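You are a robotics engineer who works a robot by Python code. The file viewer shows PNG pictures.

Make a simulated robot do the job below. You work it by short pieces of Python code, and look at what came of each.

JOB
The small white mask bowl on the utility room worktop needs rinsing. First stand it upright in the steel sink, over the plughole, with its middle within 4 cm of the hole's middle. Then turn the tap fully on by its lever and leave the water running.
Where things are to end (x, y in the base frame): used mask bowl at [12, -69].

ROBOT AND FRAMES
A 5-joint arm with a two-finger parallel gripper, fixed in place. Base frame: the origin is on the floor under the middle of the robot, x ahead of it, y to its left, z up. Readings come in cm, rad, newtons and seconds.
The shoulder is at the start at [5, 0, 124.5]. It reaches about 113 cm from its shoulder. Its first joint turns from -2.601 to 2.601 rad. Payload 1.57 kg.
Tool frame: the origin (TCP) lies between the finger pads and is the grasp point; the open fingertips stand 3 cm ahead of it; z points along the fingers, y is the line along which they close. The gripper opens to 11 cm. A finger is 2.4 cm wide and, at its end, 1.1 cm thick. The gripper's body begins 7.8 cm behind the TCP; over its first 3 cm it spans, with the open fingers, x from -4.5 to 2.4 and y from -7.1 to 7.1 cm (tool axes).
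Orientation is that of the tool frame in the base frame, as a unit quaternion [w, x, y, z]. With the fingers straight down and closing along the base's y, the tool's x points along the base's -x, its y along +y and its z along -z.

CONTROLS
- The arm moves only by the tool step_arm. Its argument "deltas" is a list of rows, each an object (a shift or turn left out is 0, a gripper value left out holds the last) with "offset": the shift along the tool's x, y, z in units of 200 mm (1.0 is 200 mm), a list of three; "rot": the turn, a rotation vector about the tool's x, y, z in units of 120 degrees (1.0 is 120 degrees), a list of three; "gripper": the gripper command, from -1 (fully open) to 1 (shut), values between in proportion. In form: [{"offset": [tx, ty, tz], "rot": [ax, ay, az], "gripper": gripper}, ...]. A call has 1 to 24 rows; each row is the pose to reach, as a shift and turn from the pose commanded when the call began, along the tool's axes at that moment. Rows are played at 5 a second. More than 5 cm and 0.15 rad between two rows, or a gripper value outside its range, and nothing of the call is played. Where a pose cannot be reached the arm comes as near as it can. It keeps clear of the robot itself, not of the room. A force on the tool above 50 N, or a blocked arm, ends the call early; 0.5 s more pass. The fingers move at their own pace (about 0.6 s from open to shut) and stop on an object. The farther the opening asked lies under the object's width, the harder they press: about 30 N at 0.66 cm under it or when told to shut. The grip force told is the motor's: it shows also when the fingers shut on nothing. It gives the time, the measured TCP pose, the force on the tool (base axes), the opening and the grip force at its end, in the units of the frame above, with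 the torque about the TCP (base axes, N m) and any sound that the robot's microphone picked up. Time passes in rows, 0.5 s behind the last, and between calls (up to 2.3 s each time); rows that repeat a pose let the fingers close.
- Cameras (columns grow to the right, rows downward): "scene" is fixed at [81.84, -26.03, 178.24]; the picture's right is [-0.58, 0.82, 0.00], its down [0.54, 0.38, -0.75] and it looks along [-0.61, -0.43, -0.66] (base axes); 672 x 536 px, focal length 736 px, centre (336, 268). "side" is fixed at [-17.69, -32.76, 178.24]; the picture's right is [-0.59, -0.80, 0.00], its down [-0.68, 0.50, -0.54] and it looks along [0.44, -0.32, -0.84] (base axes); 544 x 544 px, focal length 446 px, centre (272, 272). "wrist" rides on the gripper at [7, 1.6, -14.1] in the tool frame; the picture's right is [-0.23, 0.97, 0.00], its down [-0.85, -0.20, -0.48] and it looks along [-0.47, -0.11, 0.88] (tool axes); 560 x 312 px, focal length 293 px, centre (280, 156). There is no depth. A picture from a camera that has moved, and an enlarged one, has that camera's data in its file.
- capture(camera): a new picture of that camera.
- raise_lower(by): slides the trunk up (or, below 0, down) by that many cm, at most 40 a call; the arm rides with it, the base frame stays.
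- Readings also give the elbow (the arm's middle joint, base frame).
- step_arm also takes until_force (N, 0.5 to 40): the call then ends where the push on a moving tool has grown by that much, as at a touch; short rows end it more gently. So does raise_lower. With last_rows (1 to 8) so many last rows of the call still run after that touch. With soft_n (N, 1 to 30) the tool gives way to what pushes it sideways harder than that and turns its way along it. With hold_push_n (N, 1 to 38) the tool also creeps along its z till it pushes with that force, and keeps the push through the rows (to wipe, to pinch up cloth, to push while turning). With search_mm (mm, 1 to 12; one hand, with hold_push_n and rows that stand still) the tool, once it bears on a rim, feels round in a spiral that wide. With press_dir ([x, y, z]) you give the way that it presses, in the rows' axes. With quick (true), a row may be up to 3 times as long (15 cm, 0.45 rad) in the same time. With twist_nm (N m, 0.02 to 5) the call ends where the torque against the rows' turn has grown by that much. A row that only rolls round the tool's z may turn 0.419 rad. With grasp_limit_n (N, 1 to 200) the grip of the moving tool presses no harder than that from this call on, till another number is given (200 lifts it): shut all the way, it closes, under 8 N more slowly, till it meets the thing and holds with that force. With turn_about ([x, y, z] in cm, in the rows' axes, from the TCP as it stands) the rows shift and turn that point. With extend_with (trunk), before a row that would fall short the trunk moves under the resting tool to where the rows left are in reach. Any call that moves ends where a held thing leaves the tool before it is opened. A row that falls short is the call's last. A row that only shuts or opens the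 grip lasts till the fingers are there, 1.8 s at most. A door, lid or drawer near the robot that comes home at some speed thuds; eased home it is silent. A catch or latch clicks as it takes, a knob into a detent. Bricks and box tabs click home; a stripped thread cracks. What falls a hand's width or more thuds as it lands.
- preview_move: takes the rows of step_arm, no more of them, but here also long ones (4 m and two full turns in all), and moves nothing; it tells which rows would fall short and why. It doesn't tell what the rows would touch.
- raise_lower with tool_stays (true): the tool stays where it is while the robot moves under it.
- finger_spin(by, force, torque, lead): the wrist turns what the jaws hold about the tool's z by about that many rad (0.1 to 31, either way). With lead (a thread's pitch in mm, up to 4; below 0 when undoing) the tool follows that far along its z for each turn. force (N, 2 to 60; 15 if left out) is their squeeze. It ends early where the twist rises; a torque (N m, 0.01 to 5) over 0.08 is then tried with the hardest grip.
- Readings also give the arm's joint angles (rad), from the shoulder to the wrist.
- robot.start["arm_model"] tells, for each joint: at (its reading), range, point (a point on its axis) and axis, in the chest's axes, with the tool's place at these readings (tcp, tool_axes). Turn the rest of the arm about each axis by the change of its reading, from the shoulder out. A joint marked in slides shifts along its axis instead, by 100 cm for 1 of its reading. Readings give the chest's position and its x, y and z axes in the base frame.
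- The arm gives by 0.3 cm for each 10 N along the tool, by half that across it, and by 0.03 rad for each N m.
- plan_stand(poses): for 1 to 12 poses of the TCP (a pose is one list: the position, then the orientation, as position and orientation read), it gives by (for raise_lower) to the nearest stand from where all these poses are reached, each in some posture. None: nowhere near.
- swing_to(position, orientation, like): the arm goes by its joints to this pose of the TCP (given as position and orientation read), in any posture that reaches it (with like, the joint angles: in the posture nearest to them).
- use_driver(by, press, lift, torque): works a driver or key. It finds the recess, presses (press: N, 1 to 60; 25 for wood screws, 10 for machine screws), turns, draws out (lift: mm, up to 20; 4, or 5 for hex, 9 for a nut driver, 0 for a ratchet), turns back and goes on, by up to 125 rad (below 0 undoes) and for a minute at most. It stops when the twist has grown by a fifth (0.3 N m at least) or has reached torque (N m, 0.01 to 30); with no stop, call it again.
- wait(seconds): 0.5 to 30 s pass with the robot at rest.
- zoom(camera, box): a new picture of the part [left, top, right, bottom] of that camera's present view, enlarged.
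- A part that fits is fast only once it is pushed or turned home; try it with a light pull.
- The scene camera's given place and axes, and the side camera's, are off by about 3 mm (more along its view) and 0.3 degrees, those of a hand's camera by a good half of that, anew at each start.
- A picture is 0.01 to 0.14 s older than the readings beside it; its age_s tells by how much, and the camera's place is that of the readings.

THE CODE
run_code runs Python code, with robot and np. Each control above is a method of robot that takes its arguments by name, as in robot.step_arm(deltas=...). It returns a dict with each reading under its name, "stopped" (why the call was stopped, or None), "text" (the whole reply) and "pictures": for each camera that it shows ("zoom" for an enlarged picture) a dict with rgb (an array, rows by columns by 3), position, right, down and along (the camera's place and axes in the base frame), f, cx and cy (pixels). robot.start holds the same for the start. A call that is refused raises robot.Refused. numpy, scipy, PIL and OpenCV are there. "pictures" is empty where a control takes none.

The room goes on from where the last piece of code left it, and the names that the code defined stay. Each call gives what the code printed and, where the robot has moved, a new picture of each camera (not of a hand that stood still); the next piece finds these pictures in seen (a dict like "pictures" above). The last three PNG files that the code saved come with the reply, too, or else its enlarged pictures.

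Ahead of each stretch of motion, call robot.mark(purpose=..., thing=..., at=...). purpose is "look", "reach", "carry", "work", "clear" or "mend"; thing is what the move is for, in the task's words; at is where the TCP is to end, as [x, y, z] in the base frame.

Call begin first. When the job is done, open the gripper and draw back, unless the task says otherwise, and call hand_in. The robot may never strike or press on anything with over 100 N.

Request:
begin()

```text
The code runs in /workdir/runs/start0.
clock: 0.0
position: [73.22, -35.89, 100.65]
orientation: [0.0, 0.0, 1.0, -0.001]
force: [1.1, -0.9, -0.5]
moment: [0.02, -0.01, 0.0]
finger_gap: 10.98
grip_force: 0.0
joint angles: [0.483, 0.0, 0.0, 0.251, 0.0, -1.569, -0.483]
elbow: [64.56, -31.34, 124.55]
trunk travel left (down, up): [-74.0, 23.0]
chest position: [-0.01, 0.03, 124.58]
chest axes: [[1.0, 0.0, -0.0001], [0.0, 1.0, 0.0], [0.0001, 0.0, 1.0]]
at 0 s; pictures: scene, wrist, side
```

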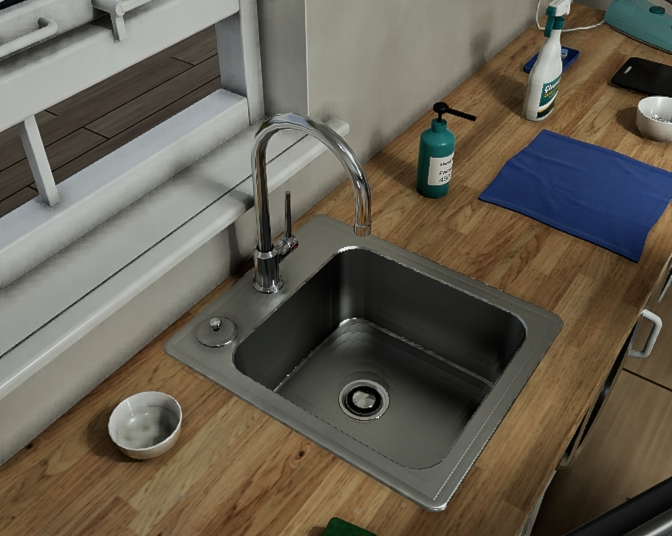

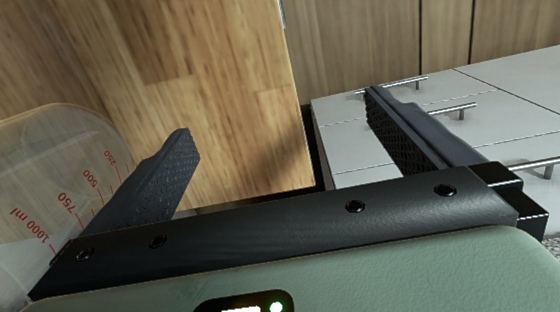

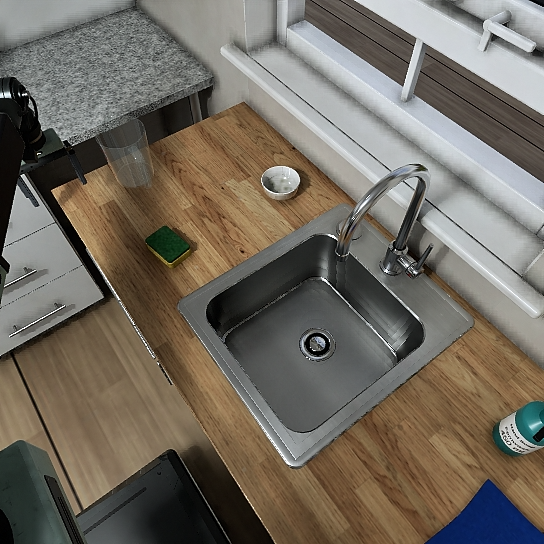

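```python
import json
s=robot.start
for k,v in s.items():
    if k not in('pictures',): print(k, v)
for c,p in s['pictures'].items():
    print(c,{k:v for k,v in p.items() if k!='rgb'})
from PIL import Image
def zs(cam,box,name):
    r=robot.zoom(camera=cam,box=box)
    p=r['pictures']['zoom']
    Image.fromarray(p['rgb']).save(name)
    print(name,p['rgb'].shape,{k:v for k,v in p.items() if k!='rgb'})
    return p
z1=zs('scene',[90,370,200,480],'a.png')
z2=zs('scene',[220,170,330,310],'b.png')
z3=zs('side',[365,210,455,300],'c.png')
```

```text
stopped None
text clock: 0.0
position: [73.22, -35.89, 100.65]
orientation: [0.0, 0.0, 1.0, -0.001]
force: [1.1, -0.9, -0.5]
moment: [0.02, -0.01, 0.0]
finger_gap: 10.98
grip_force: 0.0
joint angles: [0.483, 0.0, 0.0, 0.251, 0.0, -1.569, -0.483]
elbow: [64.56, -31.34, 124.55]
trunk travel left (down, up): [-74.0, 23.0]
chest position: [-0.01, 0.03, 124.58]
chest axes: [[1.0, 0.0, -0.0001], [0.0, 1.0, 0.0], [0.0001, 0.0, 1.0]]
clock 0.0
position [73.22, -35.89, 100.65]
orientation [0.0, 0.0, 1.0, -0.001]
force [1.1, -0.9, -0.5]
moment [0.02, -0.01, 0.0]
finger_gap 10.98
grip_force 0.0
joint angles [0.483, 0.0, 0.0, 0.251, 0.0, -1.569, -0.483]
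elbow [64.56, -31.34, 124.55]
trunk travel left (down, up) [-74.0, 23.0]
chest position [-0.01, 0.03, 124.58]
chest axes [[1.0, 0.0, -0.0001], [0.0, 1.0, 0.0], [0.0001, 0.0, 1.0]]
arm_model {'at': [0.48398, 0.00017, 0.0, 0.2508, -0.00035, -1.56957, -0.48381], 'range': [[-2.56563, 2.56563], [0.0, 0.0], [0.0, 0.0], [0.0, 0.38397], [-2.86234, 2.86234], [-2.00713, 2.00713], [-3.00197, 3.00197]], 'point': [[4.99, 0.0, -10.98], [4.99, 0.0, 0.02], [40.4, -18.61, 0.02], [64.37, -31.21, 0.02], [64.37, -31.21, 0.02], [73.22, -35.87, 0.02], [73.23, -35.87, -6.48]], 'axis': [[0.0001, 0.0, -1.0], [0.0, 0.0, 0.0], [0.0, 0.0, 0.0], [0.8852, -0.4653, 0.0001], [0.8852, -0.4653, 0.0001], [-0.4653, -0.8852, 0.0004], [0.001, -0.0009, -1.0]], 'slides': [False, False, False, True, False, False, False], 'tcp': [73.24, -35.89, -23.78], 'tool_axes': [[-1.0, 0.0001, -0.001], [0.0001, 1.0, -0.0009], [0.001, -0.0009, -1.0]]}
scene {'position': array([ 81.84, -26.03, 178.24]), 'right': array([-0.5756,  0.8177,  0.    ]), 'down': array([ 0.5406,  0.3806, -0.7503]), 'along': array([-0.6135, -0.4319, -0.6611]), 'f': 736.3, 'cx': 336.0, 'cy': 268.0, 'age_s': 0.041}
wrist {'position': array([ 66.33, -34.2 , 114.79]), 'right': array([ 0.2276,  0.9737, -0.0014]), 'down': array([ 0.8547, -0.1991,  0.4793]), 'along': array([ 0.4664, -0.1104, -0.8776]), 'f': 293.3, 'cx': 280.0, 'cy': 156.0, 'age_s': 0.019}
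side {'position': array([-17.69, -32.76, 178.24]), 'right': array([-0.595 , -0.8037,  0.    ]), 'down': array([-0.6755,  0.5001, -0.5418]), 'along': array([ 0.4355, -0.3224, -0.8405]), 'f': 446.2, 'cx': 272.0, 'cy': 272.0, 'age_s': 0.021}
a.png (536, 672, 3) {'position': array([ 81.84, -26.03, 178.24]), 'right': array([-0.5756,  0.8177,  0.    ]), 'down': array([ 0.5406,  0.3806, -0.7503]), 'along': array([-0.6135, -0.4319, -0.6611]), 'f': 3587.9, 'cx': 1266.7, 'cy': -497.0, 'age_s': 0.041}
b.png (536, 672, 3) {'position': array([ 81.84, -26.03, 178.24]), 'right': array([-0.5756,  0.8177,  0.    ]), 'down': array([ 0.5406,  0.3806, -0.7503]), 'along': array([-0.6135, -0.4319, -0.6611]), 'f': 2819.1, 'cx': 569.5, 'cy': 375.2, 'age_s': 0.041}
c.png (544, 544, 3) {'position': array([-17.69, -32.76, 178.24]), 'right': array([-0.595 , -0.8037,  0.    ]), 'down': array([-0.6755,  0.5001, -0.5418]), 'along': array([ 0.4355, -0.3224, -0.8405]), 'f': 2697.2, 'cx': -562.1, 'cy': 374.8, 'age_s': 0.021}
at 0 s; pictures: a.png, b.png, c.png
```

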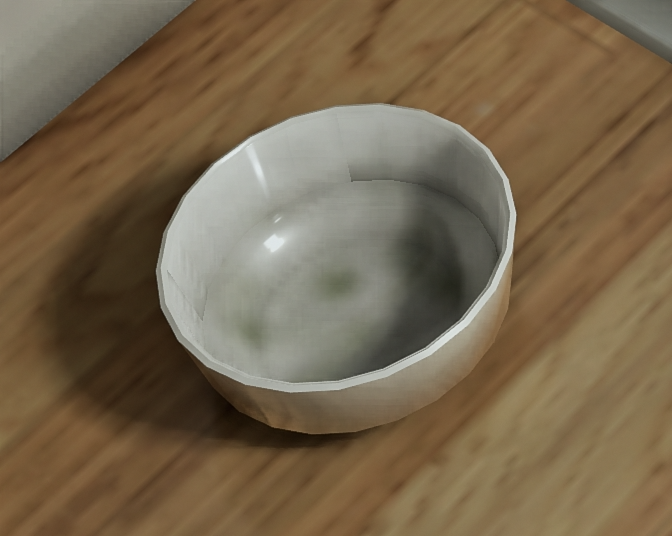

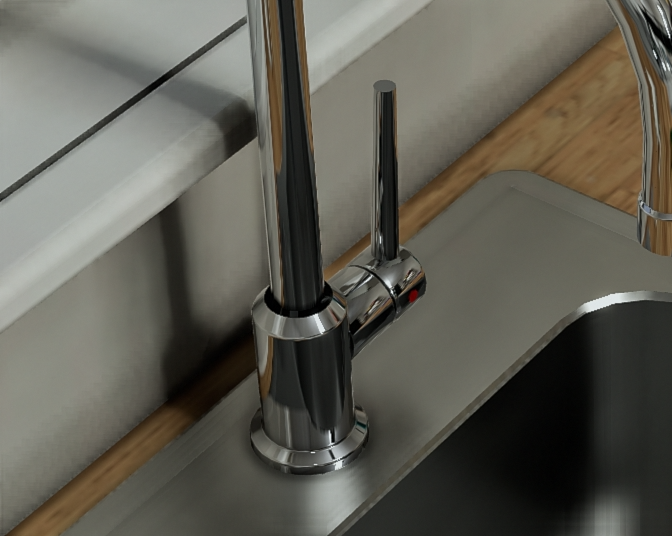

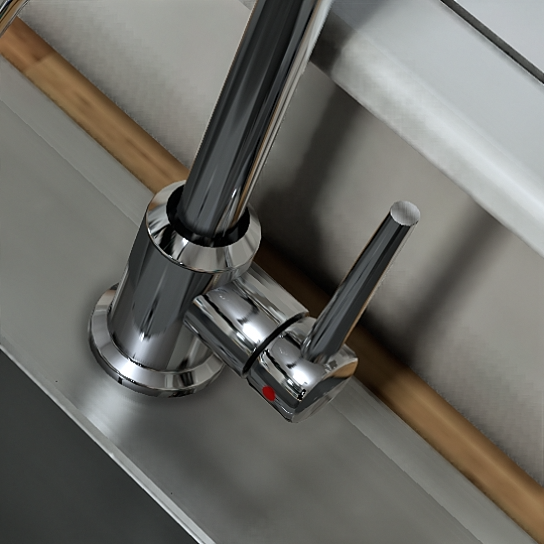

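```python
z4=zs('side',[245,150,315,220],'a.png')
z5=zs('side',[280,305,355,380],'b.png')
z6=zs('scene',[320,360,410,440],'c.png')
def ray(p,u,v):
    d=np.array(p['along'])+np.array(p['right'])*(u-p['cx'])/p['f']+np.array(p['down'])*(v-p['cy'])/p['f']
    return np.array(p['position'],float),d/np.linalg.norm(d)
def tri(*obs):
    A=np.zeros((3,3));b=np.zeros(3);rs=[]
    for p,u,v in obs:
        o,d=ray(p,u,v);M=np.eye(3)-np.outer(d,d);A+=M;b+=M@o;rs.append((o,M))
    x=np.linalg.solve(A,b)
    return x.round(2),[round(float(np.linalg.norm(M@(x-o))),2) for o,M in rs]
def atz(p,u,v,z):
    o,d=ray(p,u,v);return o+d*(z-o[2])/d[2]
def proj(p,X):
    d=np.array(X,float)-p['position'];w=d@p['along']
    return np.stack([p['cx']+p['f']*(d@p['right'])/w,p['cy']+p['f']*(d@p['down'])/w],-1)
print('lever tip',tri((z2,385,87),(z3,404,212)))
print('red',tri((z2,413,296),(z3,269,393)))
print('lever root',tri((z2,385,254),(z3,318,350)))
```

```text
a.png (544, 544, 3) {'position': array([-17.69, -32.76, 178.24]), 'right': array([-0.595 , -0.8037,  0.    ]), 'down': array([-0.6755,  0.5001, -0.5418]), 'along': array([ 0.4355, -0.3224, -0.8405]), 'f': 3467.8, 'cx': 209.8, 'cy': 948.1, 'age_s': 0.021}
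b.png (544, 544, 3) {'position': array([-17.69, -32.76, 178.24]), 'right': array([-0.595 , -0.8037,  0.    ]), 'down': array([-0.6755,  0.5001, -0.5418]), 'along': array([ 0.4355, -0.3224, -0.8405]), 'f': 3236.6, 'cx': -58.0, 'cy': -239.4, 'age_s': 0.021}
c.png (536, 672, 3) {'position': array([ 81.84, -26.03, 178.24]), 'right': array([-0.5756,  0.8177,  0.    ]), 'down': array([ 0.5406,  0.3806, -0.7503]), 'along': array([-0.6135, -0.4319, -0.6611]), 'f': 4933.4, 'cx': 141.7, 'cy': -616.4, 'age_s': 0.041}
lever tip (array([  5.46, -89.27, 107.37]), [0.25, 0.25])
red (array([  6.21, -87.64,  96.98]), [0.28, 0.28])
lever root (array([  6.  , -89.33,  98.49]), [0.27, 0.27])
at 0 s; pictures: a.png, b.png, c.png
```

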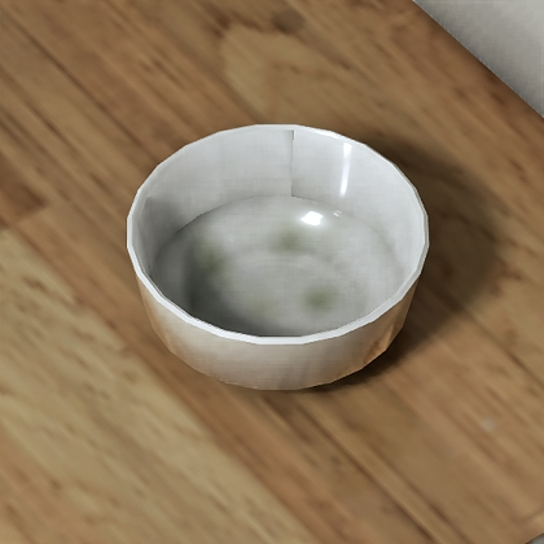

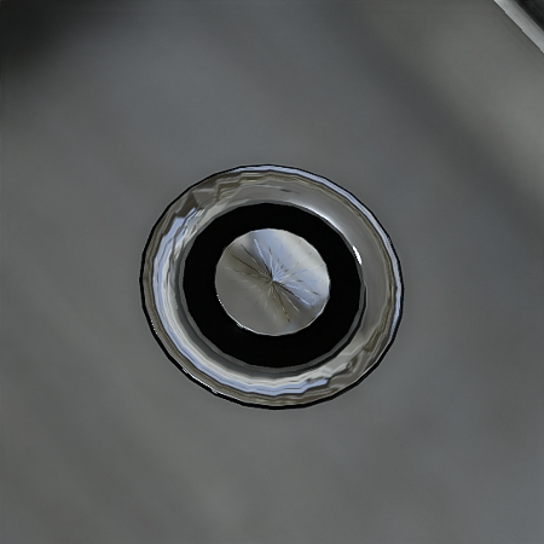

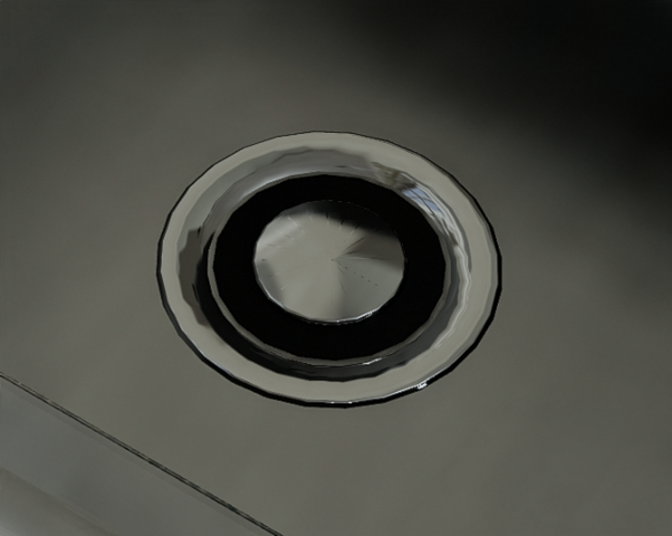

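```python
from scipy.optimize import least_squares
def fitcirc(sets,x0):
    def f(x):
        r=[]
        for p,pts in sets:
            for u,v in pts:
                q=atz(p,u,v,x[2]); r.append(np.hypot(q[0]-x[0],q[1]-x[1])-x[3])
        return r
    o=least_squares(f,x0);return o.x.round(2),np.abs(o.fun).max().round(2)
rim1=[(157,272),(163,236),(186,194),(248,138),(290,117),(336,106),(383,103),(426,111),(461,125),(490,149),(509,179),(516,214),(512,253),(497,291),(470,324),(433,354),(387,377),(338,389),(290,391),(246,384),(207,365),(177,339),(162,307)]
rim2=[(127,245),(128,217),(138,190),(158,165),(184,145),(217,131),(255,124),(294,124),(333,131),(367,145),(396,165),(416,189),(428,217),(429,246),(420,275),(401,301),(373,322),(340,337),(301,344),(259,344),(220,337),(184,321),(155,299),(136,273)]
print('rim',fitcirc([(z1,rim1),(z4,rim2)],[45,-85,95,5]))
for z in (93,94,95,96):
    for p,pts in ((z1,rim1),(z4,rim2)):
        Q=np.array([atz(p,u,v,z) for u,v in pts])
        o=least_squares(lambda x:np.hypot(Q[:,0]-x[0],Q[:,1]-x[1])-x[2],[*Q.mean(0)[:2],5]);print(z,o.x.round(2),end=' | ')
    print()
print('drain cap',tri((z5,272,281),(z6,331,259)))
d1=[(139,285),(272,164),(405,288),(272,409),(178,201),(363,199),(180,372),(365,372)]
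d2=[(156,268),(325,130),(502,270),(335,407),(207,169),(452,173),(204,365),(451,368)]
print('drain',fitcirc([(z5,d1),(z6,d2)],[12,-69,75,4]))
S=robot.start['pictures']['scene'];D=robot.start['pictures']['side']
z7=zs('scene',[235,95,395,255],'a.png')
z8=zs('side',[320,150,450,280],'b.png')
z9=zs('scene',[590,70,672,160],'c.png')
```

```text
rim (array([ 46.11, -82.95,  95.76,   4.98]), np.float64(0.23))
93 [ 44.93 -85.08   5.15] | 93 [ 48.23 -84.42   5.14] | 
94 [ 45.36 -84.38   5.09] | 94 [ 47.45 -83.81   5.08] | 
95 [ 45.8  -83.69   5.03] | 95 [ 46.68 -83.21   5.02] | 
96 [ 46.23 -83.     4.97] | 96 [ 45.91 -82.6    4.96] | 
drain cap (array([ 11.9 , -68.96,  75.26]), [0.23, 0.23])
drain (array([ 11.88, -69.  ,  75.01,   4.55]), np.float64(0.31))
a.png (536, 672, 3) {'position': array([ 81.84, -26.03, 178.24]), 'right': array([-0.5756,  0.8177,  0.    ]), 'down': array([ 0.5406,  0.3806, -0.7503]), 'along': array([-0.6135, -0.4319, -0.6611]), 'f': 2466.7, 'cx': 406.4, 'cy': 579.5, 'age_s': 0.041}
b.png (544, 544, 3) {'position': array([-17.69, -32.76, 178.24]), 'right': array([-0.595 , -0.8037,  0.    ]), 'down': array([-0.6755,  0.5001, -0.5418]), 'along': array([ 0.4355, -0.3224, -0.8405]), 'f': 1867.3, 'cx': -200.9, 'cy': 510.5, 'age_s': 0.021}
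c.png (536, 672, 3) {'position': array([ 81.84, -26.03, 178.24]), 'right': array([-0.5756,  0.8177,  0.    ]), 'down': array([ 0.5406,  0.3806, -0.7503]), 'along': array([-0.6135, -0.4319, -0.6611]), 'f': 4385.2, 'cx': -1329.1, 'cy': 1179.2, 'age_s': 0.041}
at 0 s; pictures: a.png, b.png, c.png
```

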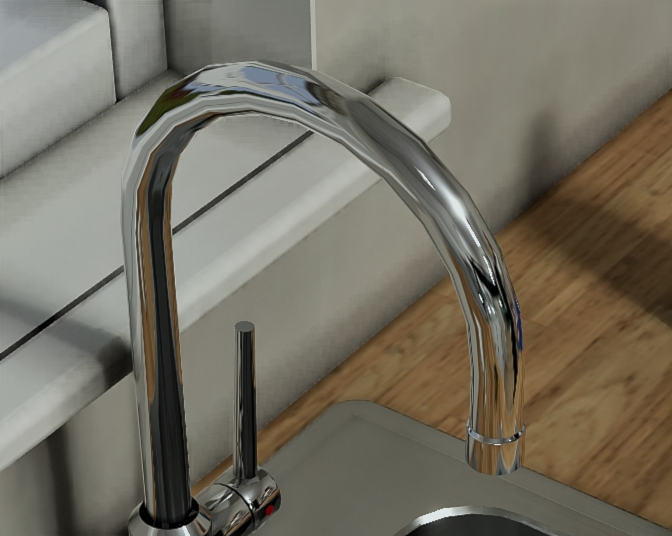

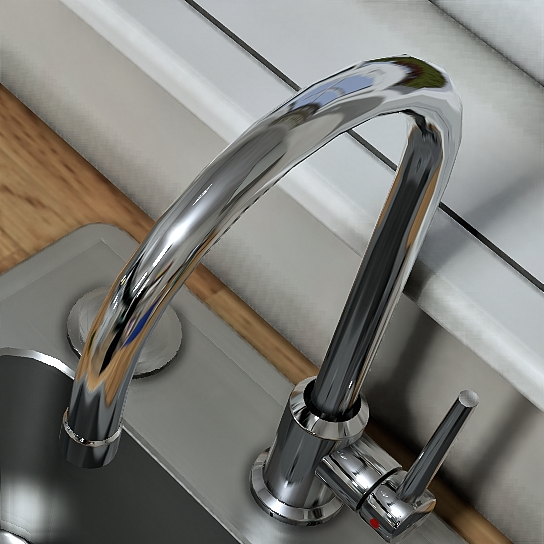

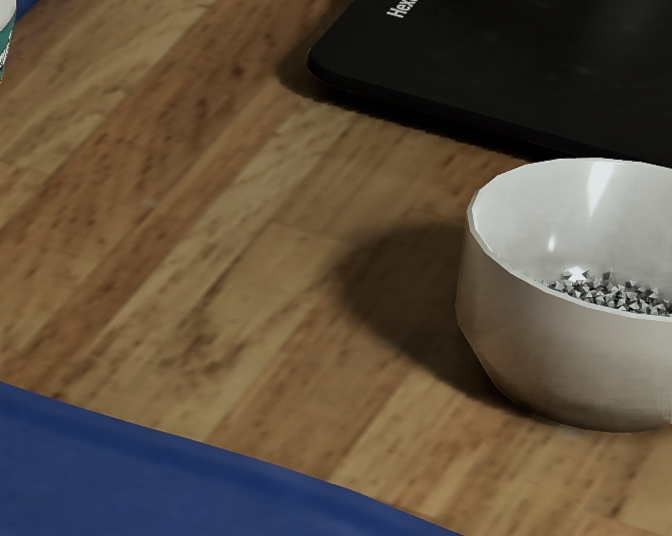

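```python
print('spout ring',tri((z7,496,432),(z8,93,422)))
print('spout end',tri((z7,494,462),(z8,86,449)))
print('body top',tri((z2,299,303),(z3,208,216)))
print('body base',tri((z2,309,436),(z3,157,338)))
print('sink corner front +x',tri((S,439,510),(D,178,303)))
print('sink corner front -x',tri((S,563,320),(D,295,467)))
print('sink corner back -x',tri((S,320,214),(D,474,322)))
print('sink corner back +x',tri((S,165,349),(D,343,204)))
print('sponge',tri((S,335,518),(D,191,249)))
for n,(u,v) in dict(a=(233,360),b=(345,248),c=(525,330),d=(420,468),e=(290,298),f=(440,281),g=(482,408),h=(320,420)).items(): print(n,atz(S,u,v,91.2).round(1))
z10=zs('side',[200,0,400,200],'a.png')
z11=zs('side',[0,60,200,260],'b.png')
z12=zs('scene',[0,0,400,400],'c.png')
```

```text
spout ring (array([ 12.  , -70.41, 113.62]), [0.15, 0.15])
spout end (array([ 11.95, -70.38, 111.86]), [0.28, 0.28])
body top (array([ 11.99, -89.38,  99.78]), [0.17, 0.17])
body base (array([ 12.01, -89.36,  91.92]), [0.24, 0.24])
sink corner front +x (array([ 32.78, -44.35,  91.99]), [0.03, 0.03])
sink corner front -x (array([ -8.92, -44.42,  92.14]), [0.05, 0.05])
sink corner back -x (array([ -9.  , -93.44,  92.11]), [0.37, 0.37])
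sink corner back +x (array([ 33.04, -93.13,  91.78]), [0.26, 0.26])
sponge (array([ 42.34, -53.87,  93.94]), [0.12, 0.12])
a [ 28.2 -83.5  91.2]
b [ -4.5 -84.7  91.2]
c [ -4.2 -48.9  91.2]
d [ 28.3 -49.7  91.2]
e [ 11.9 -84.9  91.2]
f [ -6.6 -66.   91.2]
g [ 14.2 -47.4  91.2]
h [ 29.6 -65.6  91.2]
a.png (544, 544, 3) {'position': array([-17.69, -32.76, 178.24]), 'right': array([-0.595 , -0.8037,  0.    ]), 'down': array([-0.6755,  0.5001, -0.5418]), 'along': array([ 0.4355, -0.3224, -0.8405]), 'f': 1213.7, 'cx': 195.8, 'cy': 739.8, 'age_s': 0.021}
b.png (544, 544, 3) {'position': array([-17.69, -32.76, 178.24]), 'right': array([-0.595 , -0.8037,  0.    ]), 'down': array([-0.6755,  0.5001, -0.5418]), 'along': array([ 0.4355, -0.3224, -0.8405]), 'f': 1213.7, 'cx': 739.8, 'cy': 576.6, 'age_s': 0.021}
c.png (536, 672, 3) {'position': array([ 81.84, -26.03, 178.24]), 'right': array([-0.5756,  0.8177,  0.    ]), 'down': array([ 0.5406,  0.3806, -0.7503]), 'along': array([-0.6135, -0.4319, -0.6611]), 'f': 986.7, 'cx': 450.2, 'cy': 359.1, 'age_s': 0.041}
at 0 s; pictures: a.png, b.png, c.png
```

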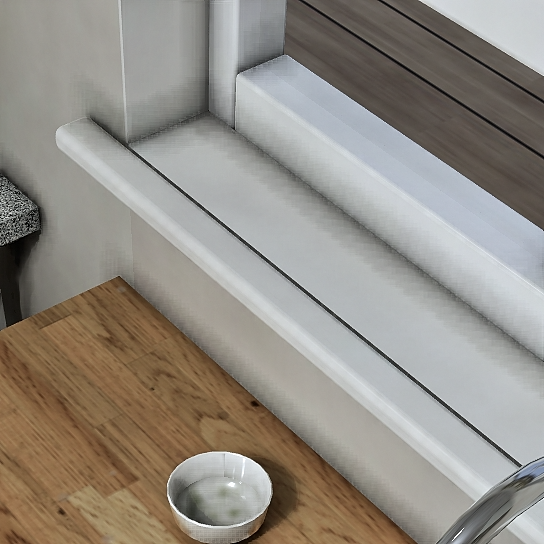

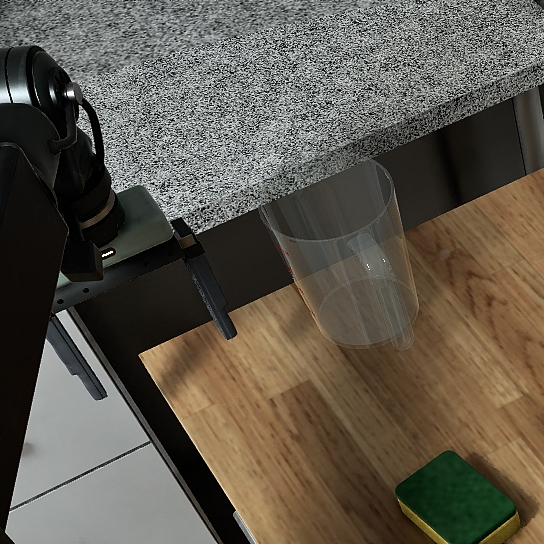

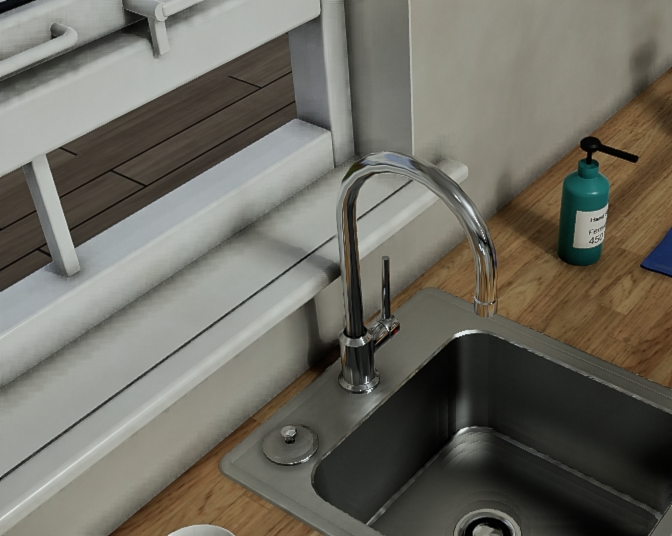

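```python
from PIL import ImageDraw
def xline(o1,o2):
    # line parallel to x seen in two cameras -> (y,z)
    A=[];b=[]
    for p,u,v in (o1,o2):
        o,d=ray(p,u,v);n=np.array([d[2],-d[1]]);A.append(n);b.append(n@o[1:])
    return np.linalg.solve(A,b).round(1)
print('wall/counter',atz(z10,118,276,91.7).round(1),atz(S,0,463,91.7).round(1),atz(S,450,92,91.7).round(1))
def aty(p,u,v,y):
    o,d=ray(p,u,v);return o+d*(y-o[1])/d[1]
for y in(-95,-96):
    print('sill wall line',aty(z10,128,146,y).round(1),aty(z10,87,117,y).round(1),aty(z7,313,128,y).round(1),aty(z7,392,78,y).round(1))
print('counter front corner',atz(z11,139,354,91.7).round(1))
print('jug base',atz(z11,367,313,92).round(1),atz(z11,318,318,92).round(1),atz(z11,419,305,92).round(1))
for z in (104,106,108,110): print('jug top',z,atz(z11,326,197,z).round(1),atz(z11,260,208,z).round(1),atz(z11,393,185,z).round(1))
print('handle',atz(z11,403,348,96).round(1),atz(z11,375,265,104).round(1))
za=zs('side',[0,60,110,200],'a.png')
im=Image.fromarray(za['rgb']);dr=ImageDraw.Draw(im)
for X in ([73.22,-35.87,124.55],[73.22,-35.87,129.55],[73.22,-35.87,118],[73.22,-35.89,108.45],[73.22,-35.89,100.65],[73.22,-41.39,97.65],[73.22,-30.39,97.65],[66.33,-34.2,114.79],[64.56,-31.34,124.55]):
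    u,v=proj(za,X);dr.ellipse([u-3,v-3,u+3,v+3],outline='red');print(X,u.round(),v.round())
im.save('a.png')
zb=zs('side',[0,150,250,544],'b.png')
zc=zs('scene',[500,400,672,536],'c.png')
```

```text
wall/counter [ 82.3 -95.9  91.7] [ 60.9 -96.9  91.7] [-67.6 -97.2  91.7]
sill wall line [ 77.6 -95.  109.7] [ 84.9 -95.  109.2] [ -7.6 -95.  110.4] [-14.8 -95.  110. ]
sill wall line [ 79.1 -96.  108.6] [ 86.5 -96.  108.1] [ -8.9 -96.  109.4] [-16.2 -96.  109. ]
counter front corner [ 82.  -34.7  91.7]
jug base [ 73.6 -54.7  92. ] [ 75.8 -50.6  92. ] [ 71.5 -59.4  92. ]
jug top 104 [ 76.3 -55.4 104. ] [ 78.5 -50.  104. ] [ 74.1 -61.1 104. ]
jug top 106 [ 73.8 -54.8 106. ] [ 75.9 -49.5 106. ] [ 71.7 -60.3 106. ]
jug top 108 [ 71.2 -54.2 108. ] [ 73.3 -49.  108. ] [ 69.2 -59.6 108. ]
jug top 110 [ 68.7 -53.6 110. ] [ 70.7 -48.6 110. ] [ 66.7 -58.8 110. ]
handle [ 63.4 -54.3  96. ] [ 65.7 -54.9 104. ]
a.png (544, 544, 3) {'position': array([-17.69, -32.76, 178.24]), 'right': array([-0.595 , -0.8037,  0.    ]), 'down': array([-0.6755,  0.5001, -0.5418]), 'along': array([ 0.4355, -0.3224, -0.8405]), 'f': 1733.9, 'cx': 1056.9, 'cy': 823.8, 'age_s': 0.021}
[73.22, -35.87, 124.55] 13.0 139.0
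[73.22, -35.87, 129.55] -40.0 46.0
[73.22, -35.87, 118] 76.0 247.0
[73.22, -35.89, 108.45] 156.0 384.0
[73.22, -35.89, 100.65] 212.0 481.0
[73.22, -41.39, 97.65] 314.0 476.0
[73.22, -30.39, 97.65] 146.0 554.0
[66.33, -34.2, 114.79] 120.0 381.0
[64.56, -31.34, 124.55] -22.0 269.0
b.png (544, 544, 3) {'position': array([-17.69, -32.76, 178.24]), 'right': array([-0.595 , -0.8037,  0.    ]), 'down': array([-0.6755,  0.5001, -0.5418]), 'along': array([ 0.4355, -0.3224, -0.8405]), 'f': 616.1, 'cx': 375.6, 'cy': 168.4, 'age_s': 0.021}
c.png (536, 672, 3) {'position': array([ 81.84, -26.03, 178.24]), 'right': array([-0.5756,  0.8177,  0.    ]), 'down': array([ 0.5406,  0.3806, -0.7503]), 'along': array([-0.6135, -0.4319, -0.6611]), 'f': 2876.8, 'cx': -640.7, 'cy': -511.1, 'age_s': 0.041}
at 0 s; pictures: a.png, b.png, c.png
```

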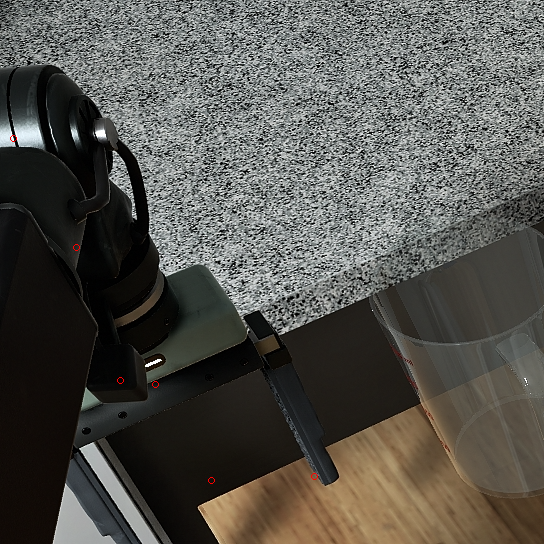

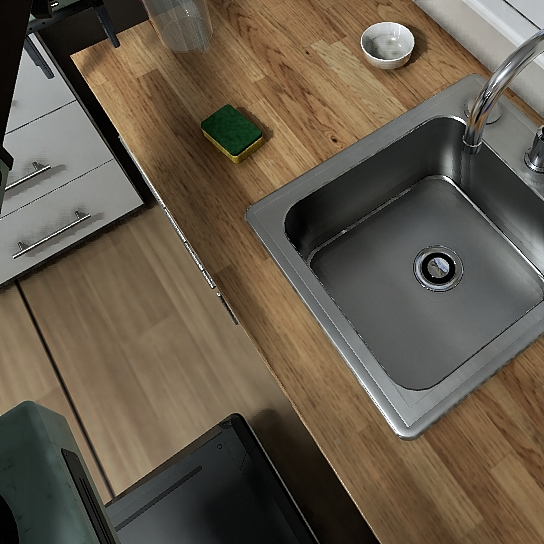

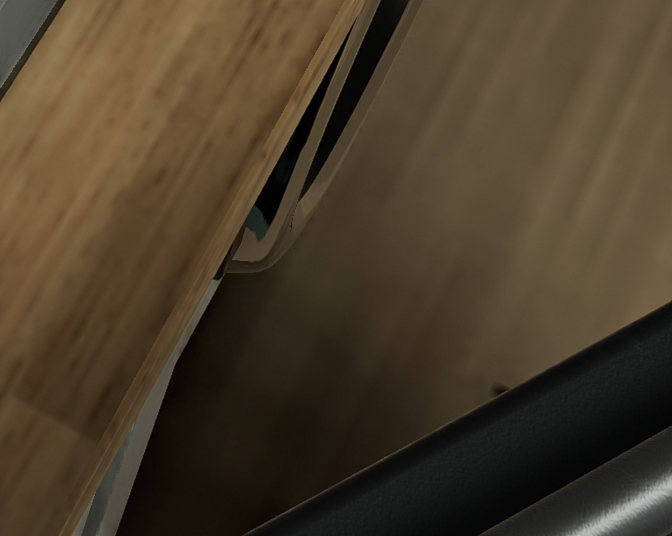

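```python
from scipy.spatial.transform import Rotation as Rot, Slerp
last=robot.start
def pose(r):
    w,x,y,z=r['orientation'];return np.array(r['position'],float),Rot.from_quat([x,y,z,w])
def quat(R):
    x,y,z,w=R.as_quat();return [w,x,y,z]
def mkR(z,y):
    z=np.array(z,float);z/=np.linalg.norm(z);y=np.array(y,float);y-=z*(y@z);y/=np.linalg.norm(y)
    return Rot.from_matrix(np.stack([np.cross(y,z),y,z],1))
def radialR(xy,tilt):
    r=np.array([xy[0]-5,xy[1],0.]);r/=np.linalg.norm(r);t=np.radians(tilt)
    return mkR(r*np.sin(t)+np.array([0,0,-np.cos(t)]),[-r[1],r[0],0])
def rows_for(Ps,Rs,G=None,frm=None):
    p0,R0=frm if frm is not None else cmd
    rows=[]
    for i,(p,R) in enumerate(zip(Ps,Rs)):
        row={'offset':(R0.inv().apply(p-p0)/20).tolist(),'rot':((R0.inv()*R).as_rotvec()/np.radians(120)).tolist()}
        if G is not None: row['gripper']=float(G[i] if np.ndim(G) else G)
        rows.append(row)
    return rows
def ease(n):
    t=np.arange(1,n+1)/n;return 0.5-0.5*np.cos(np.pi*t)
def bez(C,s):
    from math import comb
    C=np.array(C,float);n=len(C)-1;t=np.linspace(0,1,400)
    B=sum(comb(n,i)*((1-t)**(n-i)*t**i)[:,None]*C[i] for i in range(n+1))
    L=np.r_[0,np.cumsum(np.linalg.norm(np.diff(B,axis=0),axis=1))]
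    return np.stack([np.interp(s*L[-1],L,B[:,k]) for k in range(3)],1)
def slerp(Ra,Rb,s): 
    sl=Slerp([0,1],Rot.concatenate([Ra,Rb]));return [sl(float(np.clip(x,0,1))) for x in s]
cmd=pose(last)
bowl=np.array([46.1,-82.95,95.75])
Rg=radialR(bowl,15);print(Rg.as_matrix().round(2))
Pg=bowl+[0,0,0.4]
Ppre=Pg-6.5*Rg.apply([0,0,1])
s=ease(22)
Ps=bez([cmd[0],[53,-38,109],[41,-72,116],Ppre],s);Rs=slerp(cmd[1],Rg,s)
hand=np.array([[x,y,z] for x,y,z in [(0,6.6,3),(0,-6.6,3),(0,7.1,-3),(0,-7.1,-3),(-4.5,7.1,-7.8),(-4.5,-7.1,-7.8),(2.4,7.1,-7.8),(2.4,-7.1,-7.8)]])
for p,R in zip(Ps,Rs):
    H=p+R.apply(hand)
    d=np.hypot(H[:,0]-np.clip(H[:,0],68,73.6),H[:,1]+54.7)-6
    print(p.round(1),np.hypot(np.maximum(d,0),np.maximum(H[:,2]-106.5,0)).min().round(1))
print(np.linalg.norm(np.diff(Ps,axis=0),axis=1).max())
rows=rows_for(Ps,Rs,-1)
print(robot.preview_move(deltas=rows)['text'])
```

```text
[[-0.43  0.9   0.11]
 [ 0.87  0.44 -0.23]
 [-0.26  0.   -0.97]]
[ 72.9 -35.9 100.8] 5.7
[ 72.1 -36.  101.1] 5.6
[ 70.7 -36.3 101.7] 5.3
[ 68.8 -36.9 102.5] 4.8
[ 66.5 -37.8 103.5] 4.2
[ 63.9 -39.3 104.6] 4.3
[ 61.2 -41.2 105.7] 4.8
[ 58.5 -43.8 106.9] 6.3
[ 55.9 -46.8 107.9] 8.6
[ 53.4 -50.2 108.8] 9.2
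[ 51.1 -53.9 109.5] 8.5
[ 49.1 -57.8 109.9] 8.8
[ 47.5 -61.8 110.1] 10.1
[ 46.2 -65.8 109.9] 12.2
[ 45.3 -69.5 109.3] 14.6
[ 44.7 -72.9 108.4] 17.0
[ 44.5 -75.8 107.2] 18.7
[ 44.5 -78.  105.8] 20.1
[ 44.8 -79.7 104.5] 20.6
[ 45.1 -80.7 103.4] 20.9
[ 45.3 -81.3 102.7] 21.0
[ 45.4 -81.4 102.4] 21.0
4.414038580010229
would fall short: row 2, 3, 4, 5, 6, 7, 8, 9, 10, 11, 12, 13, 14, 15, 16, 17, 18, 19, 20, 21, 22 (row 2: the arm can't take that pose from this posture; short by 1.0 cm and 0.017 rad; no clear posture reaches the last pose from here; with extend_with the robot looks for a place from which the rows are in reach)
at 0 s; pictures: scene, wrist, side
```

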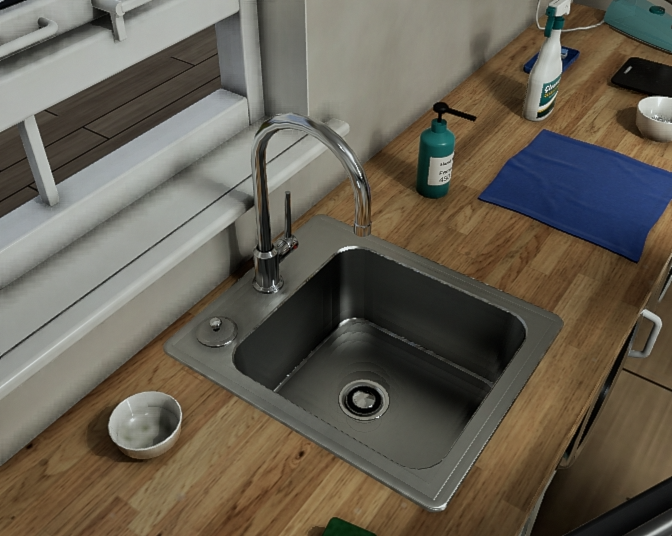

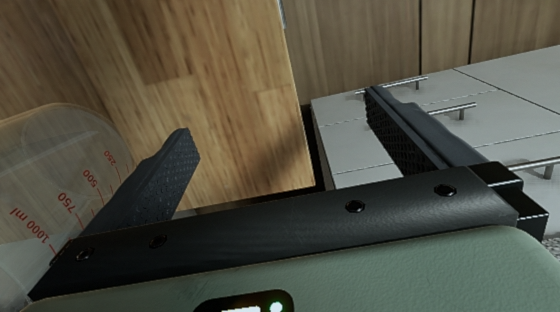

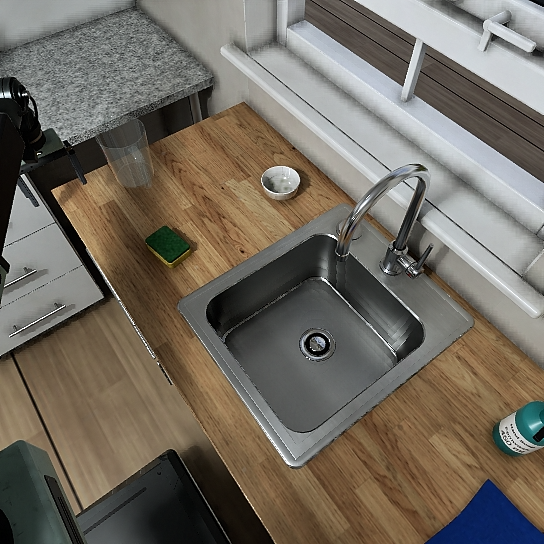

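```python
p0,R0=cmd
def pv(Ps,Rs,**k):
    try:
        r=robot.preview_move(deltas=rows_for(Ps,Rs),**k);return r['text']
    except Exception as e: return 'ERR '+str(e)
for d in ([0,0,0],[0,0,0.5],[0,0,1],[0,0,2],[0,0,4],[0,0,10],[0,0,-2],[0,0,-4],[-4,0,0],[-15,-10,0],[-27,-40,0]):
    print(d,pv([p0+d],[R0]))
print(pv([p0+[0,0,10]],[R0],extend_with='trunk'))
print(robot.plan_stand(poses=[[*Ppre,*quat(Rg)]])['text'])
print(robot.plan_stand(poses=[[*Pg,*quat(Rg)]])['text'])
print(robot.plan_stand(poses=[[*Pg,*quat(Rg)],[*Ppre,*quat(Rg)]])['text'])
print([m for m in dir(robot) if not m.startswith('_')])
```

```text
[0, 0, 0] every row is in reach
[0, 0, 0.5] would fall short: row 1 (row 1: the arm can't take that pose from this posture; short by 0.5 cm and 0.0 rad; no clear posture reaches the last pose from here; with extend_with the robot looks for a place from which the rows are in reach)
[0, 0, 1] would fall short: row 1 (row 1: the arm can't take that pose from this posture; short by 1.0 cm and 0.0 rad; no clear posture reaches the last pose from here; with extend_with the robot looks for a place from which the rows are in reach)
[0, 0, 2] would fall short: row 1 (row 1: the arm can't take that pose from this posture; short by 2.0 cm and 0.0 rad; no clear posture reaches the last pose from here; with extend_with the robot looks for a place from which the rows are in reach)
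[0, 0, 4] would fall short: row 1 (row 1: the arm can't take that pose from this posture; short by 4.1 cm and 0.0 rad; no clear posture reaches the last pose from here; with extend_with the robot looks for a place from which the rows are in reach)
[0, 0, 10] would fall short: row 1 (row 1: the arm can't take that pose from this posture; short by 10.1 cm and 0.0 rad; the last pose is in reach with the trunk moved by 10.0 cm; with extend_with the robot looks for a place from which the rows are in reach)
[0, 0, -2] would fall short: row 1 (row 1: the arm can't take that pose from this posture; short by 2.0 cm and 0.0 rad; no clear posture reaches the last pose from here; with extend_with the robot looks for a place from which the rows are in reach)
[0, 0, -4] would fall short: row 1 (row 1: the arm can't take that pose from this posture; short by 3.9 cm and 0.0 rad; no clear posture reaches the last pose from here; with extend_with the robot looks for a place from which the rows are in reach)
[-4, 0, 0] every row is in reach
[-15, -10, 0] every row is in reach
[-27, -40, 0] every row is in reach
would fall short: row 1 (row 1: the arm can't take that pose from this posture; short by 10.1 cm and 0.0 rad; the last pose is in reach with the trunk moved by 10.0 cm; with extend_with the robot looks for a place from which the rows are in reach)
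by: None
by: None
by: None
['Refused', 'start']
at 0 s; pictures: scene, wrist, side
```

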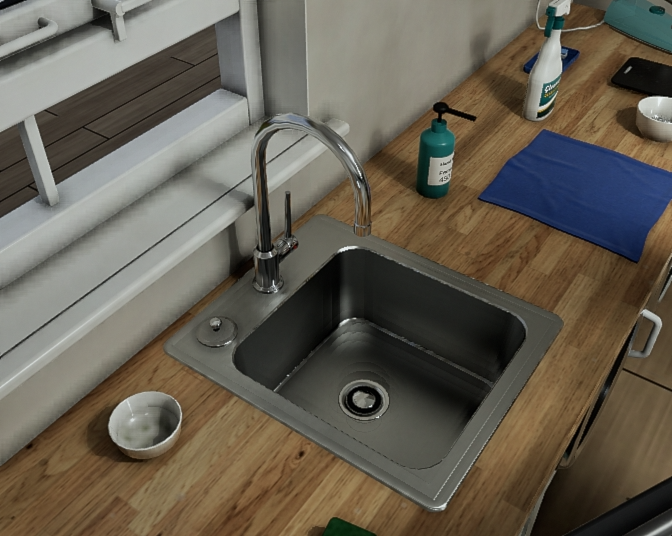

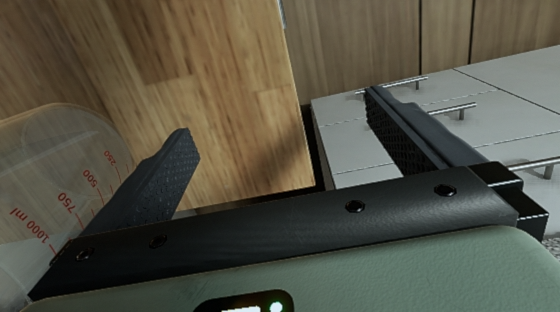

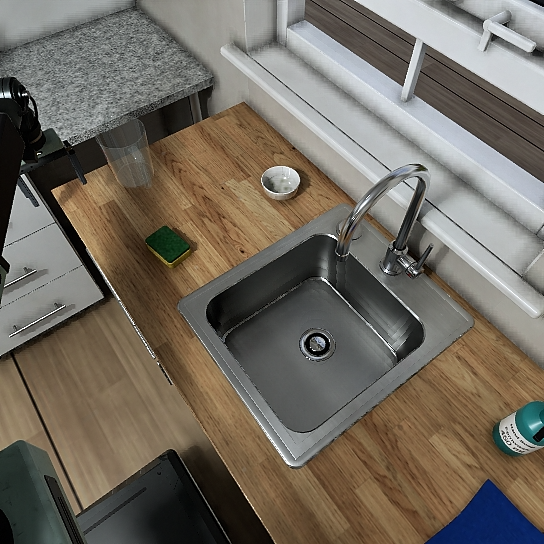

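```python
AM=robot.start['arm_model']
def fk(q,chest):
    p=np.array(AM['tcp'],float);R=Rot.from_matrix(np.array(AM['tool_axes']).T)
    for i in (6,5,4,3,0):
        a=np.array(AM['axis'][i],float);a/=np.linalg.norm(a);d=q[i]-AM['at'][i]
        if AM['slides'][i]: p=p+a*100*d
        else:
            Q=Rot.from_rotvec(a*d);c=np.array(AM['point'][i]);p=c+Q.apply(p-c);R=Q*R
    return p+np.array(chest),R
print(fk(last['joint angles'],last['chest position'])[0])
LW=23.8
def level(Ps,Rs,frm):
    # put each TCP at the height that the wrist's fixed height gives
    zw=frm[0][2]-LW*frm[1].apply([0,0,1])[2]
    Ps=np.array(Ps,float).copy()
    for p,R in zip(Ps,Rs): p[2]=zw+LW*R.apply([0,0,1])[2]
    return Ps
s=ease(23)
Ps=bez([cmd[0],[50,-30,101],[37,-58,101],[46.1,-82.95,101]],s);Rs=slerp(cmd[1],Rg,s)
Ps=level(Ps,Rs,cmd)
for p,R in zip(Ps,Rs):
    H=p+R.apply(hand)
    d=np.hypot(H[:,0]-np.clip(H[:,0],68,73.6),H[:,1]+54.7)-6
    print(p.round(1),np.hypot(np.maximum(d,0),np.maximum(H[:,2]-106.5,0)).min().round(1),H[:,2].min().round(1))
print(np.linalg.norm(np.diff(Ps,axis=0),axis=1).max())
rows=rows_for(Ps,Rs,-1)
print(robot.preview_move(deltas=rows)['text'])
```

```text
[ 73.29873123 -35.80130409 100.80002079]
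[ 72.9 -35.8 100.7] 5.8 97.6
[ 72.  -35.6 100.7] 6.0 97.6
[ 70.5 -35.3 100.7] 6.3 97.6
[ 68.4 -35.1 100.7] 6.5 97.6
[ 65.8 -35.1 100.7] 6.5 97.6
[ 62.7 -35.6 100.7] 6.3 97.5
[ 59.3 -36.6 100.7] 6.7 97.5
[ 55.9 -38.4 100.7] 7.9 97.5
[ 52.6 -41.  100.8] 9.8 97.5
[ 49.7 -44.4 100.8] 12.4 97.6
[ 47.4 -48.2 100.8] 12.1 97.6
[ 45.5 -52.4 100.9] 11.1 97.7
[ 44.3 -56.7 101. ] 11.0 97.8
[ 43.5 -61.1 101. ] 11.8 97.9
[ 43.2 -65.2 101.1] 13.4 98.0
[ 43.2 -69.1 101.2] 15.3 98.1
[ 43.6 -72.7 101.2] 17.2 98.2
[ 44.1 -75.7 101.3] 18.4 98.3
[ 44.7 -78.3 101.4] 19.4 98.4
[ 45.2 -80.3 101.4] 20.3 98.5
[ 45.7 -81.8 101.4] 21.0 98.5
[ 46.  -82.7 101.5] 21.4 98.6
[ 46.1 -83.  101.5] 21.6 98.6
4.563489934411739
would fall short: row 16 (row 16: the arm can't take that pose from this posture; short by 2.1 cm and 0.035 rad; another posture of the arm reaches the last pose; with extend_with the robot looks for a place from which the rows are in reach)
at 0 s; pictures: scene, wrist, side
```

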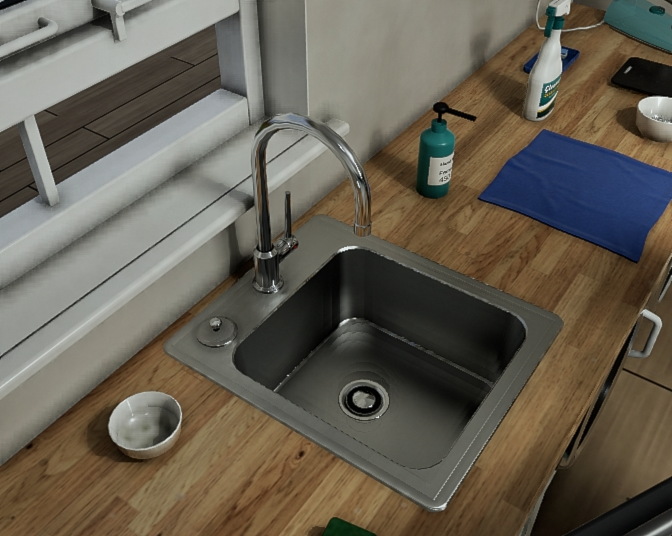

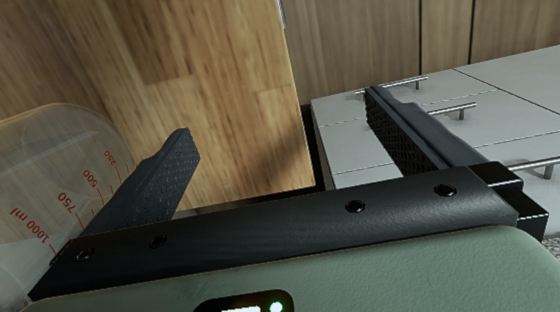

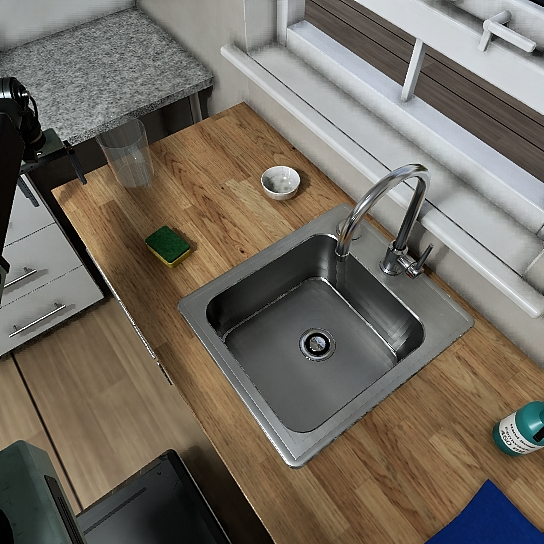

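```python
def ik(p,R):
    z=R.apply([0,0,1]);w=p-LW*z
    q1=-np.arctan2(w[1],w[0]-4.99);ext=(np.hypot(w[0]-4.99,w[1])-52.0)/100
    return q1,ext,w[2]
print(np.array([ik(p,R) for p,R in zip(Ps,Rs)]).round(3))
def cyl(q1,r,tilt,roll,zw):
    rad=np.array([np.cos(q1),-np.sin(q1),0]);t=np.radians(tilt)
    R=mkR(rad*np.sin(t)+np.array([0,0,-np.cos(t)]),[-rad[1],rad[0],0])*Rot.from_rotvec([0,0,roll])
    return np.array([4.99,0,zw])+rad*r+LW*R.apply([0,0,1]),R
q1a,ea,zw=ik(*cmd);q1b,eb,_=ik(Ps[-1],Rs[-1])
print(cyl(q1a,52+100*ea,0,-0.483,zw)[0],(cyl(q1a,52+100*ea,0,-0.483,zw)[1].inv()*cmd[1]).magnitude())
s=ease(24)
C=np.array([[q1a,52+100*ea],[q1a+0.2,62],[q1b-0.02,58],[q1b,52+100*eb]])
C[:,0]*=75;B=bez(np.c_[C,np.zeros(4)],s);B[:,0]/=75
PR=[cyl(b[0],b[1],15*x**2,-0.483*(1-x),zw) for b,x in zip(B,s)]
Ps=np.array([a for a,b in PR]);Rs=[b for a,b in PR]
for p,R in zip(Ps,Rs):
    H=p+R.apply(hand)
    d=np.hypot(H[:,0]-np.clip(H[:,0],68,73.6),H[:,1]+54.7)-6
    print(p.round(1),np.hypot(np.maximum(d,0),np.maximum(H[:,2]-106.5,0)).min().round(1),np.round(ik(p,R),3))
print(np.linalg.norm(np.diff(Ps,axis=0),axis=1).max())
rows=rows_for(Ps,Rs,-1)
print(robot.preview_move(deltas=rows)['text'])
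```

```text
[[4.8500e-01 2.4700e-01 1.2445e+02]
 [4.8800e-01 2.3800e-01 1.2445e+02]
 [4.9400e-01 2.2200e-01 1.2445e+02]
 [5.0500e-01 2.0000e-01 1.2445e+02]
 [5.2300e-01 1.7500e-01 1.2445e+02]
 [5.5000e-01 1.4700e-01 1.2445e+02]
 [5.9100e-01 1.2100e-01 1.2445e+02]
 [6.4500e-01 1.0000e-01 1.2445e+02]
 [7.1000e-01 8.7000e-02 1.2445e+02]
 [7.8100e-01 8.4000e-02 1.2445e+02]
 [8.5100e-01 9.1000e-02 1.2445e+02]
 [9.1500e-01 1.0800e-01 1.2445e+02]
 [9.6900e-01 1.3100e-01 1.2445e+02]
 [1.0130e+00 1.5900e-01 1.2445e+02]
 [1.0460e+00 1.9000e-01 1.2445e+02]
 [1.0700e+00 2.2000e-01 1.2445e+02]
 [1.0870e+00 2.5000e-01 1.2445e+02]
 [1.0970e+00 2.7700e-01 1.2445e+02]
 [1.1040e+00 3.0000e-01 1.2445e+02]
 [1.1080e+00 3.1900e-01 1.2445e+02]
 [1.1100e+00 3.3300e-01 1.2445e+02]
 [1.1100e+00 3.4100e-01 1.2445e+02]
 [1.1110e+00 3.4400e-01 1.2445e+02]]
[ 73.22       -35.84240005 100.6499524 ] 0.0021175504996475553
[ 73.  -35.9 100.6] 5.7 [  0.486   0.249 124.45 ]
[ 72.2 -36.2 100.6] 5.4 [  0.494   0.243 124.45 ]
[ 70.9 -36.6 100.6] 5.0 [  0.507   0.234 124.45 ]
[ 69.3 -37.3 100.6] 4.4 [  0.525   0.223 124.45 ]
[ 67.2 -38.1 100.7] 3.6 [  0.55    0.209 124.45 ]
[ 64.8 -39.2 100.7] 2.7 [  0.58    0.194 124.45 ]
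[ 62.2 -40.5 100.7] 2.3 [  0.615   0.179 124.45 ]
[ 59.5 -42.  100.7] 2.8 [  0.656   0.164 124.45 ]
[ 56.7 -43.7 100.7] 4.7 [  0.702   0.151 124.45 ]
[ 53.9 -45.8 100.7] 7.7 [  0.752   0.141 124.45 ]
[ 51.2 -48.1 100.7] 8.7 [  0.805   0.135 124.45 ]
[ 48.7 -50.8 100.7] 8.3 [  0.86    0.134 124.45 ]
[ 46.5 -53.8 100.7] 8.7 [  0.914   0.14  124.45 ]
[ 44.7 -57.3 100.8] 9.8 [  0.965   0.153 124.45 ]
[ 43.5 -61.1 100.8] 11.6 [  1.009   0.173 124.45 ]
[ 42.8 -65.1 100.9] 13.7 [  1.044   0.198 124.45 ]
[ 42.8 -69.  101. ] 15.9 [  1.07    0.226 124.45 ]
[ 43.1 -72.6 101.1] 17.5 [  1.087   0.254 124.45 ]
[ 43.7 -75.7 101.2] 18.5 [  1.098   0.28  124.45 ]
[ 44.4 -78.3 101.3] 19.5 [  1.104   0.302 124.45 ]
[ 45.1 -80.3 101.3] 20.3 [  1.108   0.32  124.45 ]
[ 45.6 -81.8 101.4] 21.0 [  1.11    0.334 124.45 ]
[ 46.  -82.7 101.4] 21.4 [  1.11    0.342 124.45 ]
[ 46.1 -82.9 101.5] 21.6 [  1.111   0.344 124.45 ]
4.0251836494514155
would fall short: row 16 (row 16: the arm can't take that pose from this posture; short by 2.1 cm and 0.035 rad; another posture of the arm reaches the last pose; with extend_with the robot looks for a place from which the rows are in reach)
at 0 s; pictures: scene, wrist, side
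```

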